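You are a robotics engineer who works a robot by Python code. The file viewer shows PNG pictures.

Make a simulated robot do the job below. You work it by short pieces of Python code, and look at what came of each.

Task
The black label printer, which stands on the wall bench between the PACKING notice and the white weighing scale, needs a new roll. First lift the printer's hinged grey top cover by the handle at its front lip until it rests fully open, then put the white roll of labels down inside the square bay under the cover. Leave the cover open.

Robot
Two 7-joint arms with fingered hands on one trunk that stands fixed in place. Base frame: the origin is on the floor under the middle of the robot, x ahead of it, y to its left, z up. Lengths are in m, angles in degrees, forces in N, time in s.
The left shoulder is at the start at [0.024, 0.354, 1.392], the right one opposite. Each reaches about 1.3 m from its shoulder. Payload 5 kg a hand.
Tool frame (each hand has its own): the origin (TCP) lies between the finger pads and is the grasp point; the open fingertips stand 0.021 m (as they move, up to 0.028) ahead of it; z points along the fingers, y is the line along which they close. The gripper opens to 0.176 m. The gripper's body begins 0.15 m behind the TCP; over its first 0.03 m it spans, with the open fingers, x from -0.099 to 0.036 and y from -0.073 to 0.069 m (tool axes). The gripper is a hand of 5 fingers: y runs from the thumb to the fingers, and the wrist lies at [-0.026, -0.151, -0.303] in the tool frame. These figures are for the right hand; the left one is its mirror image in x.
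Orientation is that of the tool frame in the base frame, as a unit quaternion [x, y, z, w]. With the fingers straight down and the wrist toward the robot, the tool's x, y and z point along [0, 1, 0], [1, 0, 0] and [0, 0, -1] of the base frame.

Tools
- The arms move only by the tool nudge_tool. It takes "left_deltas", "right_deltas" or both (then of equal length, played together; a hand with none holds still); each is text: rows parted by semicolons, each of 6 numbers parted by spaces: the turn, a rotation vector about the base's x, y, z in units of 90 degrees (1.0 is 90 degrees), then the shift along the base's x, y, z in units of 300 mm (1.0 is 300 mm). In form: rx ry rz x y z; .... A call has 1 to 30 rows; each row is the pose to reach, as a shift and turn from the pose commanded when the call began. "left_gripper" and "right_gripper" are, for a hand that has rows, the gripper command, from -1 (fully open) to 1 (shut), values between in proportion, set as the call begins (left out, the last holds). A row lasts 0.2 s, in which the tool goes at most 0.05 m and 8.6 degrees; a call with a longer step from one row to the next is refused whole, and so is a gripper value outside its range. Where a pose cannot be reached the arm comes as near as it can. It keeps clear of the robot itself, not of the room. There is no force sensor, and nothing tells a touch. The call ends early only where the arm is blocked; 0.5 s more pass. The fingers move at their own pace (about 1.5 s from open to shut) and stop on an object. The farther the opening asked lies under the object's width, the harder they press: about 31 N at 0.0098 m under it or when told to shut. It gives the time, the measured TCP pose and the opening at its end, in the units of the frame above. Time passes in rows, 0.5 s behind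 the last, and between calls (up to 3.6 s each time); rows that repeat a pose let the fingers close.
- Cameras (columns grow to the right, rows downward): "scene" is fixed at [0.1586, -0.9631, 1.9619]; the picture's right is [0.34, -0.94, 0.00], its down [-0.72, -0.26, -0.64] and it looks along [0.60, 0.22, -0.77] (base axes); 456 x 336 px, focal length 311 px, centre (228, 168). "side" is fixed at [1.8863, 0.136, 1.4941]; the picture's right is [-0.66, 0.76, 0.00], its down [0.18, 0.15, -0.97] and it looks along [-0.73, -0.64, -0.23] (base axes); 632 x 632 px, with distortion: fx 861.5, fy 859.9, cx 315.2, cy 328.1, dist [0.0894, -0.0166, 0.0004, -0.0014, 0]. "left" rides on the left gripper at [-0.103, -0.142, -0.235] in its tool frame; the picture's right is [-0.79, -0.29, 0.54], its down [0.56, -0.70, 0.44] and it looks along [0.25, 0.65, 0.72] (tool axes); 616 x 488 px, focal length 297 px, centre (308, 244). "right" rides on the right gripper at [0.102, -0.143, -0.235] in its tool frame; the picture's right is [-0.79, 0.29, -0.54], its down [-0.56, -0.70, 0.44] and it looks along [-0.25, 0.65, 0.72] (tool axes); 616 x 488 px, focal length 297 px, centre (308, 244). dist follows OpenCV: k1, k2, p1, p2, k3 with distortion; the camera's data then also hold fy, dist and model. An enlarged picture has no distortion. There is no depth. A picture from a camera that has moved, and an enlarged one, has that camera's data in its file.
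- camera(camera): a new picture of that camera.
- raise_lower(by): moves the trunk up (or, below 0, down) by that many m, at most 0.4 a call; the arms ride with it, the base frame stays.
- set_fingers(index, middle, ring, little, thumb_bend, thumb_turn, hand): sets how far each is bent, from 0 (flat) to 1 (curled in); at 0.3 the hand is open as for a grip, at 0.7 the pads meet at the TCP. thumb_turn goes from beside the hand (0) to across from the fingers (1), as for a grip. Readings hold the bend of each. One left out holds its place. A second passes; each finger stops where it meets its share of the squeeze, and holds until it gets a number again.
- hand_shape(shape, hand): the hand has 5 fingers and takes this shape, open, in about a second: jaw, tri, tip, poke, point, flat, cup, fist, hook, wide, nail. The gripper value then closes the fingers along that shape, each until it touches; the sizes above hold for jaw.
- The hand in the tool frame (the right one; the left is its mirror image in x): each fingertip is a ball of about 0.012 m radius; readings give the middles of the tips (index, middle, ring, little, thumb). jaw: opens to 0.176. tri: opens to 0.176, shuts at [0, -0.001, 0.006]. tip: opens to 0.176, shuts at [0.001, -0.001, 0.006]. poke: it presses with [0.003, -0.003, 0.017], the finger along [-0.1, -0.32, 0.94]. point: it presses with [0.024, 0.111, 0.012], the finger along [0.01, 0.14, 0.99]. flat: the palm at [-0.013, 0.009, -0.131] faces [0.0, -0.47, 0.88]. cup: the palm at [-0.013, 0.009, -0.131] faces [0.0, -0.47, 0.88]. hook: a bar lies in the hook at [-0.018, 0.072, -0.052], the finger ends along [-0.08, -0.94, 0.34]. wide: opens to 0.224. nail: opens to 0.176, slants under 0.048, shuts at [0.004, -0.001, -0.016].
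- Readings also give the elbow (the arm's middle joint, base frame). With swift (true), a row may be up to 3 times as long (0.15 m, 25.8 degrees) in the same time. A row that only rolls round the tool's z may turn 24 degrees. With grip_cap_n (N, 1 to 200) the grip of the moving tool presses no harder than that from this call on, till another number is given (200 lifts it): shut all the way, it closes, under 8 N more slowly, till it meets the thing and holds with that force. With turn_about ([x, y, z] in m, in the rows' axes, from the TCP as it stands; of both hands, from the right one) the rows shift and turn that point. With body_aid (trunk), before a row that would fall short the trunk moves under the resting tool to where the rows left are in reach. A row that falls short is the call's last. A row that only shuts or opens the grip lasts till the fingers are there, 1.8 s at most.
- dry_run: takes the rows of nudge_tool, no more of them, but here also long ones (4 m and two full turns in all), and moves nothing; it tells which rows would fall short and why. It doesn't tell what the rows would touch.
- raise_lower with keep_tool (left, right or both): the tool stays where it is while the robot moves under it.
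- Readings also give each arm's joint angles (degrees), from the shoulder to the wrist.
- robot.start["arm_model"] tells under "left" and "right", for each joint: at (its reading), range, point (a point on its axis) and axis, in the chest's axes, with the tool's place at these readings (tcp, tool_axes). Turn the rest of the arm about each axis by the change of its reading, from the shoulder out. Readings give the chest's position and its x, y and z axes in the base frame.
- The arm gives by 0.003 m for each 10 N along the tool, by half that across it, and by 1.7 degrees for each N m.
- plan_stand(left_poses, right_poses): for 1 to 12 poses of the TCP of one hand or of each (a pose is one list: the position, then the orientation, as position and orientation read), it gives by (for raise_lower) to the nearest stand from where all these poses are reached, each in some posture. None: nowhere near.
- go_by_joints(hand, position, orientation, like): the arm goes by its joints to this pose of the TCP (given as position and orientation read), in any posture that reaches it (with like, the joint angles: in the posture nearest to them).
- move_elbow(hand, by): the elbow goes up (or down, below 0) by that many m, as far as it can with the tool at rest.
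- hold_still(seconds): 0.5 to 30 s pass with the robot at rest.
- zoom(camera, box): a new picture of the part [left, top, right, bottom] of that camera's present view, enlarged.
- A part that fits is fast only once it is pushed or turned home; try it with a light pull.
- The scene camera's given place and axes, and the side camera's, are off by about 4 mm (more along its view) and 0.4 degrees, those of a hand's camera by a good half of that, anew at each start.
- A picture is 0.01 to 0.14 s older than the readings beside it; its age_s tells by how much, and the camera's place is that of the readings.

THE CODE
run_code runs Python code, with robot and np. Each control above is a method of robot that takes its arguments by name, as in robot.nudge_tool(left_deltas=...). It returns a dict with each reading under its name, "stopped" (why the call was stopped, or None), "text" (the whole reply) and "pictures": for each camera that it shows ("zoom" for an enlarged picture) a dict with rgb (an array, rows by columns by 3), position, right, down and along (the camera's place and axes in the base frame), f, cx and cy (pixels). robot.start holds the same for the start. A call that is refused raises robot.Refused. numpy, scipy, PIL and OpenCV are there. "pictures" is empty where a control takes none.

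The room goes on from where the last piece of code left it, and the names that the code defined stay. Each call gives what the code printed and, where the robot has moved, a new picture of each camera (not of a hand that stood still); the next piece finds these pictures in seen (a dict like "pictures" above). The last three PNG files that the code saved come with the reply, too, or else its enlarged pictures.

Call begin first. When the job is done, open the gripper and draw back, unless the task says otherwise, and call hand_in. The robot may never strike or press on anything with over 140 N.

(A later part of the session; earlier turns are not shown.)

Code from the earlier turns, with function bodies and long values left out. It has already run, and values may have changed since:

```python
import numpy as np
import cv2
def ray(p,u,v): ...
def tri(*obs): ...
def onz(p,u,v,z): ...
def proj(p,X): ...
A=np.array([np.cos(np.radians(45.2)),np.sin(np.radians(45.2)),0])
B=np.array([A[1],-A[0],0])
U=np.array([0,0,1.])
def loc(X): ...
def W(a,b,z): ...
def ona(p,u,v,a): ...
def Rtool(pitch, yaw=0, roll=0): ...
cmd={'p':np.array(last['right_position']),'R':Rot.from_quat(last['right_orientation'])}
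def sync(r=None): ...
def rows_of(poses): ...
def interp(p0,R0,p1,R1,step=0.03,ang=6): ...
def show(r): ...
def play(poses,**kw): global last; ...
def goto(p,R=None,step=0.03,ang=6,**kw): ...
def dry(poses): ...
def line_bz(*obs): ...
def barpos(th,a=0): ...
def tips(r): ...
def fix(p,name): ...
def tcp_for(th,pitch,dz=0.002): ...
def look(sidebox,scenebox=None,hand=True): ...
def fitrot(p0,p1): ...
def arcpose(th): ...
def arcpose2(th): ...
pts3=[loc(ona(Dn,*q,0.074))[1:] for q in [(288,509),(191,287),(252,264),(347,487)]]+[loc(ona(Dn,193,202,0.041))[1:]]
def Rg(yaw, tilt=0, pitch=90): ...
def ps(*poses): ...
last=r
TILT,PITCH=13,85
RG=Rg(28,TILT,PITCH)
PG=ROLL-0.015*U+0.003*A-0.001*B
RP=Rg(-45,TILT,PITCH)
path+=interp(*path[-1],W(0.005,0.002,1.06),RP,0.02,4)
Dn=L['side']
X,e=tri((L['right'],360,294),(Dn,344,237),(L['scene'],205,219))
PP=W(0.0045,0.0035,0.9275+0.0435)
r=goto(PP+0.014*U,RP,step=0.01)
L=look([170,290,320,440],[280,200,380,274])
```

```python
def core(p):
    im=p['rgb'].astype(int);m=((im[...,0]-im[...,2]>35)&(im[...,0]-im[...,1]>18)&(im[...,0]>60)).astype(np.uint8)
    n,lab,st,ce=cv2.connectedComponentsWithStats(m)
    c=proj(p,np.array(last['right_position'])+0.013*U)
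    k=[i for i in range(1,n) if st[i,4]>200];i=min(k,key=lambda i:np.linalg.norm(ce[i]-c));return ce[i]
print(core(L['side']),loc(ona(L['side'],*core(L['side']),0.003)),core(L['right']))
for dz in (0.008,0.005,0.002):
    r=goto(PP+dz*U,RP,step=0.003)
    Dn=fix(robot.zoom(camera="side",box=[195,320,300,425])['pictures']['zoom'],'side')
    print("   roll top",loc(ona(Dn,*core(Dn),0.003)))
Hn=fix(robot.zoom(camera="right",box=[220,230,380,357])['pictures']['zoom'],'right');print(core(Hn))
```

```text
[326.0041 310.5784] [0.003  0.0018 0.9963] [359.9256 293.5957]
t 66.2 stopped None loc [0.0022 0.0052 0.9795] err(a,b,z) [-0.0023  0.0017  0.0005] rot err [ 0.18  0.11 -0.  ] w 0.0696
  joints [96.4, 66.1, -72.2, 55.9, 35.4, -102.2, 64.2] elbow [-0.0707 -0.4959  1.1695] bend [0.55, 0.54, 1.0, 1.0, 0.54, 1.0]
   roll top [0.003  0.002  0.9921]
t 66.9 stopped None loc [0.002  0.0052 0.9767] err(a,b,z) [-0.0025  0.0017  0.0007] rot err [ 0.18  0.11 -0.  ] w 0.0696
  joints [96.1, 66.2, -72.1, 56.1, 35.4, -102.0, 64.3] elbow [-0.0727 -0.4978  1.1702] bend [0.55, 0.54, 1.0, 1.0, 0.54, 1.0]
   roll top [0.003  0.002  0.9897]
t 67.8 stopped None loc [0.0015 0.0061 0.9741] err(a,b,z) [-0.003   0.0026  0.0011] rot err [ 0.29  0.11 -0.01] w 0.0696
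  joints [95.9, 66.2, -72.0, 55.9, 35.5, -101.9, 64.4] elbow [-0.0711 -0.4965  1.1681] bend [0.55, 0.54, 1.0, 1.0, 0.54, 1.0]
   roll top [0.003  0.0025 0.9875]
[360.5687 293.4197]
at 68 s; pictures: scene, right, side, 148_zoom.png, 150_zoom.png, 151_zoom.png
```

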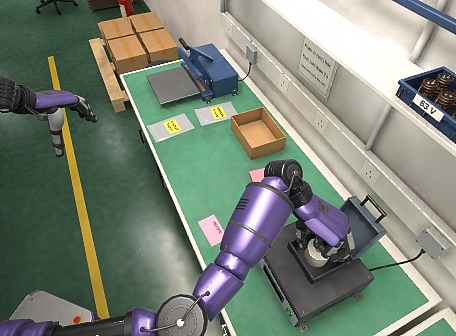

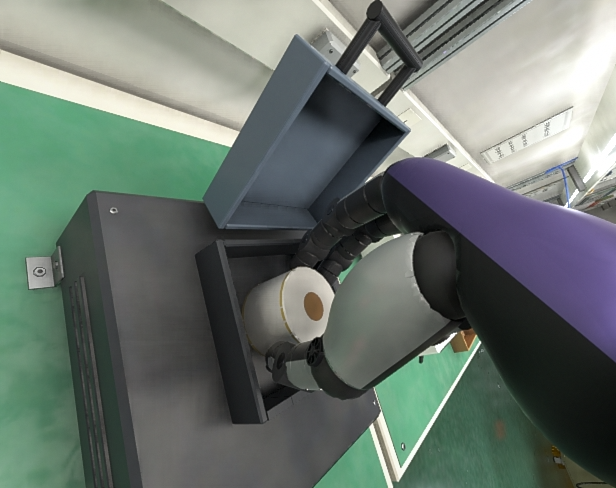

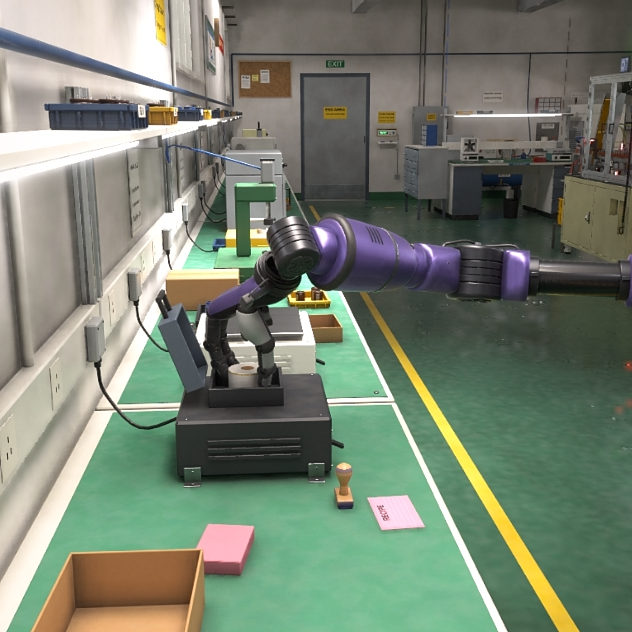

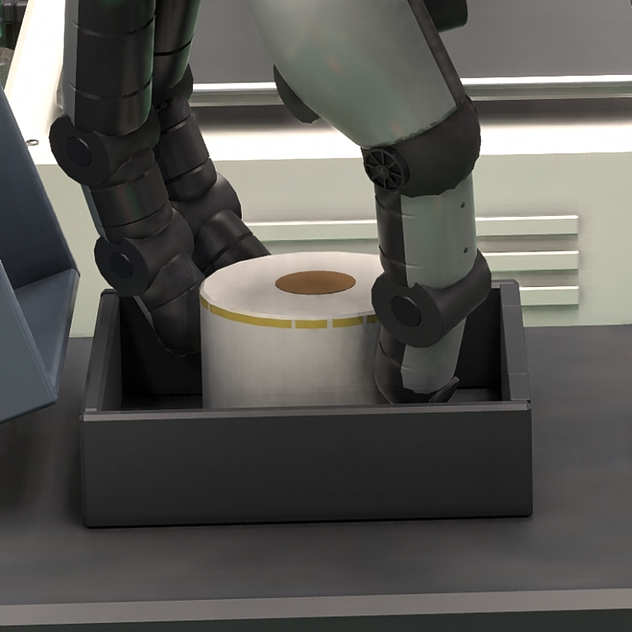

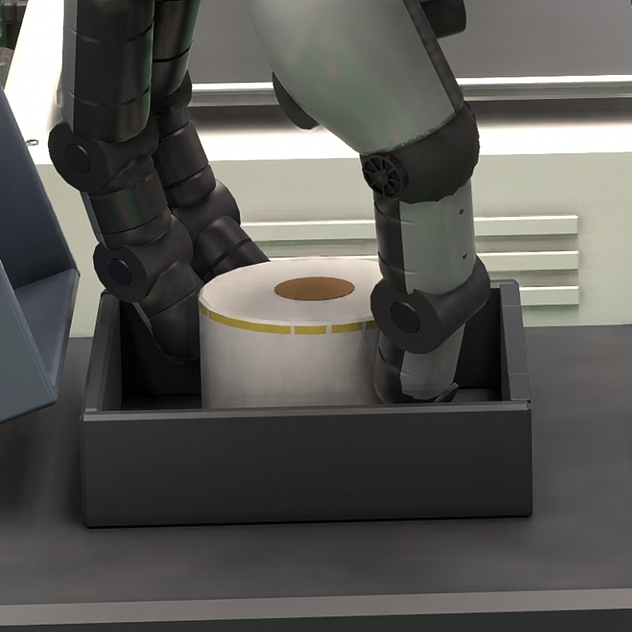

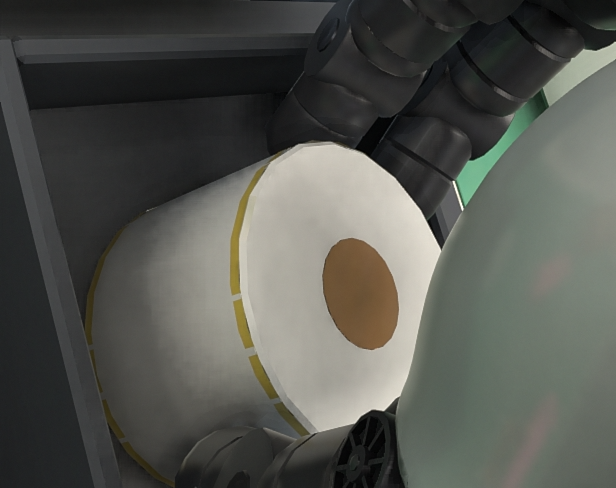

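```python
r=goto(PP+0.0005*U+0.001*A-0.001*B,RP,step=0.003)
Dn=fix(robot.zoom(camera="side",box=[195,320,300,425])['pictures']['zoom'],'side')
print("   roll top",loc(ona(Dn,*core(Dn),0.003)))
r=play([(cmd['p'],cmd['R'])]*6,right_gripper=-0.03)
print([loc(t).round(4) for t in tips(r)])
L=look([195,320,300,425],[280,200,380,274])
print("   roll top",loc(ona(L['side'],*core(L['side']),0.003)))
```

```text
t 68.2 stopped None loc [0.0034 0.0038 0.9737] err(a,b,z) [-0.0021  0.0013  0.0022] rot err [ 0.17 -0.13 -0.11] w 0.0696
  joints [95.6, 66.4, -72.0, 56.6, 35.6, -102.0, 64.8] elbow [-0.0754 -0.4939  1.167 ] bend [0.55, 0.54, 1.0, 1.0, 0.54, 1.0]
   roll top [0.003  0.001  0.9872]
t 70.4 stopped None loc [0.0028 0.0052 0.9717] err(a,b,z) [-0.0027  0.0027  0.0002] rot err [ 0.18  0.11 -0.  ] w 0.0905
  joints [95.6, 66.4, -72.0, 56.5, 35.6, -102.0, 64.7] elbow [-0.0753 -0.495   1.1665] bend [0.49, 0.49, 0.95, 0.96, 0.49, 1.0]
[array([-0.0296,  0.0554,  0.9663]), array([-0.0491,  0.0347,  0.9725]), array([ 0.0035, -0.0234,  1.0746]), array([-0.0067, -0.0385,  1.0901]), array([ 0.0439, -0.0375,  0.9617])]
   roll top [0.003  0.001  0.9871]
at 70 s; pictures: scene, right, side, 156_zoom.png, 157_zoom.png, 158_zoom.png
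```

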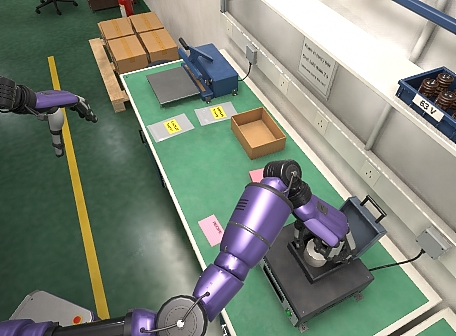

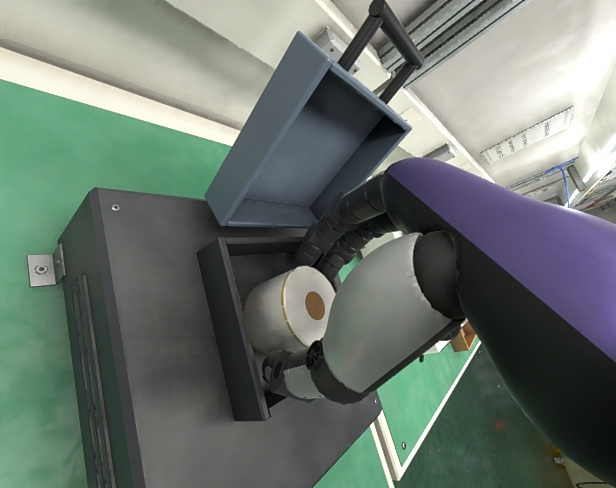

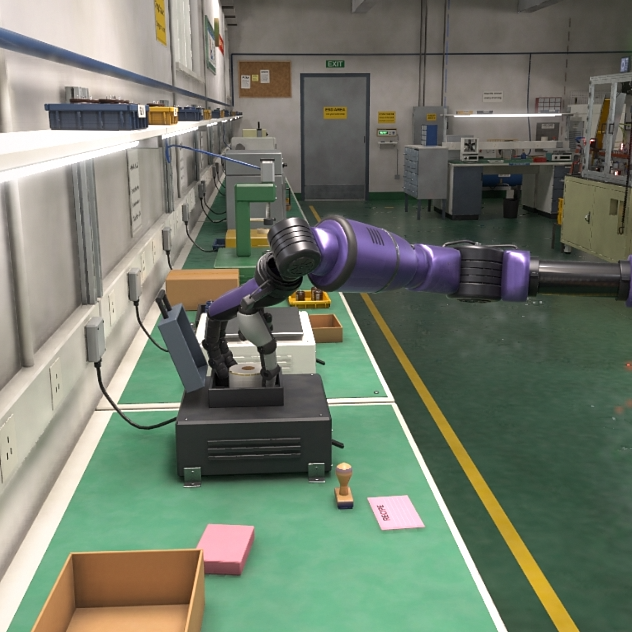

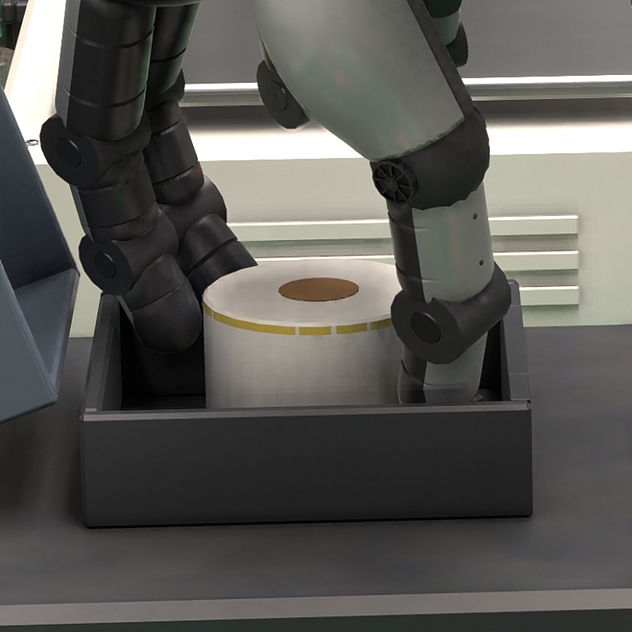

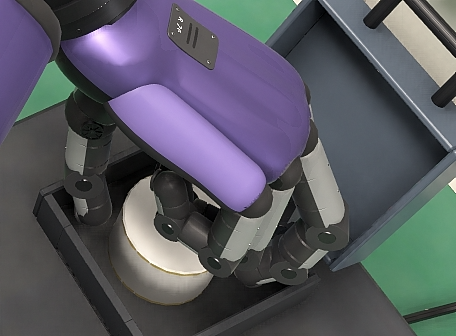

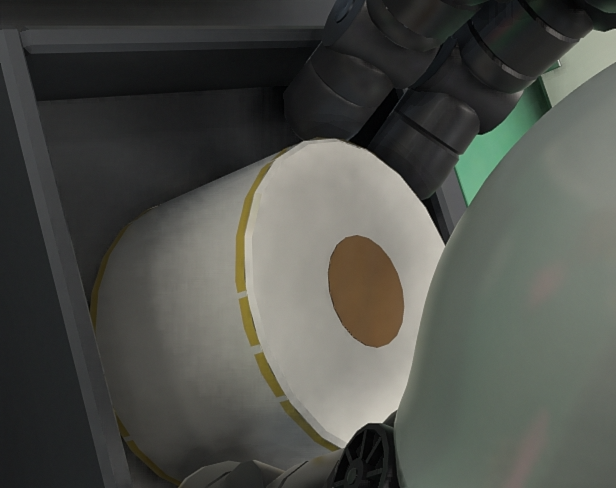

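```python
r=goto(cmd['p']+0.05*U,RP,step=0.008)
r=goto(W(0.02,-0.02,1.09),RP,step=0.02)
r=goto(W(0.22,-0.2,1.14),Rg(10,5,80),step=0.025,ang=5)
r=goto(W(0.30,-0.27,1.16),Rg(20,0,80),step=0.025,right_gripper=-1.0)
r=robot.hold_still(seconds=3)
L=look([140,270,340,470],[250,185,410,303],hand=False)
Dn=L['side']
print("cover handle now",proj(Dn,W(0.041,*pts3[4])))
print(r['right_width'],r['left_position'])
```

```text
t 72.3 stopped None loc [0.0021 0.0037 1.0205] err(a,b,z) [-0.0034  0.0012 -0.001 ] rot err [ 0.18  0.11 -0.  ] w 0.0905
  joints [99.4, 65.1, -70.9, 54.7, 33.1, -104.4, 61.0] elbow [-0.0652 -0.4929  1.1857] bend [0.49, 0.49, 0.95, 0.96, 0.49, 1.0]
t 73.8 stopped None loc [ 0.016  -0.0168  1.0903] err(a,b,z) [-0.004   0.0032  0.0003] rot err [ 0.18 -0.01  0.  ] w 0.0909
  joints [105.2, 64.1, -70.7, 56.4, 30.8, -110.2, 58.1] elbow [-0.0581 -0.4926  1.2085] bend [0.49, 0.49, 0.95, 0.96, 0.49, 1.0]
t 76.7 stopped None loc [ 0.2186 -0.1974  1.1397] err(a,b,z) [-0.0014  0.0026 -0.0003] rot err [-0.52  0.34 -0.14] w 0.0909
  joints [98.0, 81.8, -59.8, 108.0, 56.6, -96.2, 48.1] elbow [-0.2026 -0.5558  1.1886] bend [0.49, 0.49, 0.95, 0.96, 0.49, 1.0]
t 78.1 stopped None loc [ 0.2973 -0.2686  1.1604] err(a,b,z) [-0.0027  0.0014  0.0004] rot err [-0.52  0.3  -0.43] w 0.1745
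  joints [97.5, 79.6, -55.6, 113.3, 64.1, -94.4, 49.5] elbow [-0.1856 -0.5481  1.1898] bend [0.3, 0.3, 0.95, 0.96, 0.31, 0.97]
cover handle now [57.8447 97.1757]
0.1745 [0.7853, -0.1062, 1.1006]
at 81 s; pictures: scene, right, side, 165_zoom.png, 166_zoom.png
```

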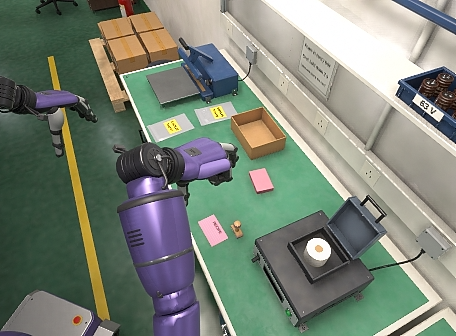

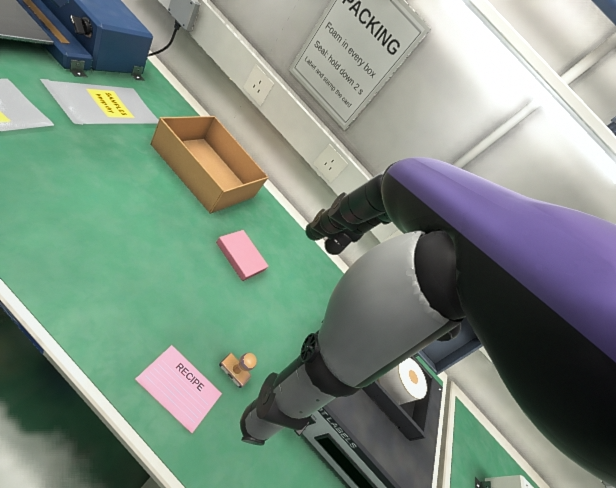

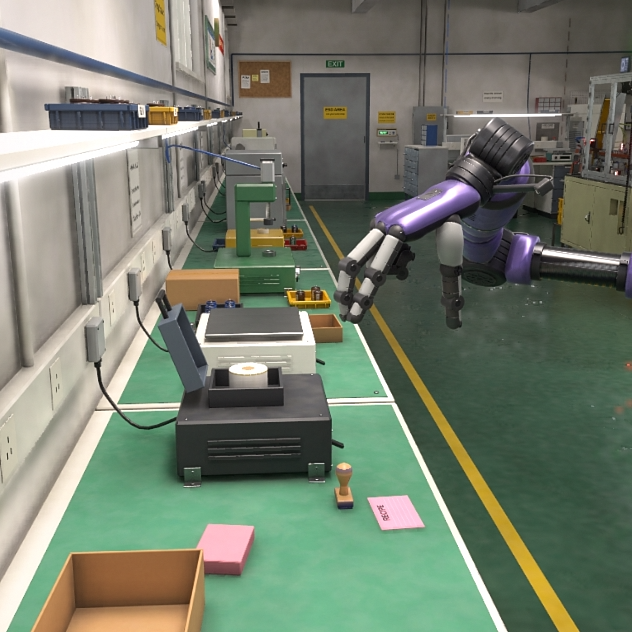

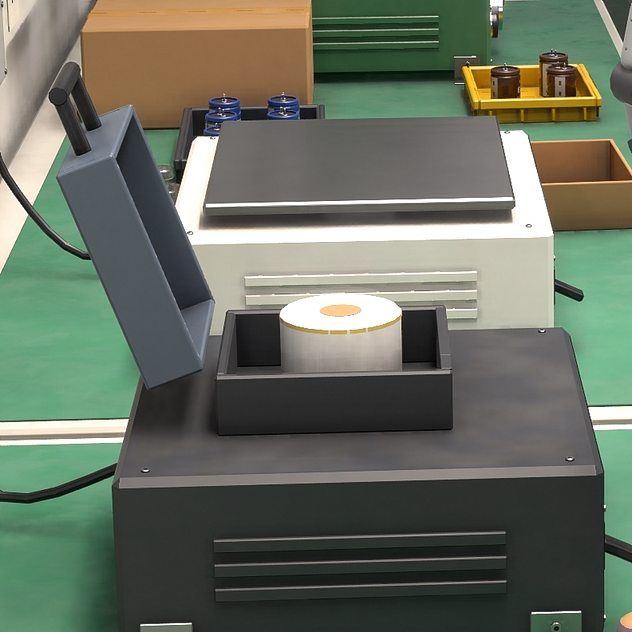

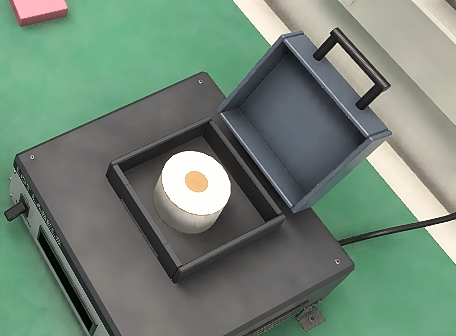

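Request:
hand_in()

```text
Handed in.
```

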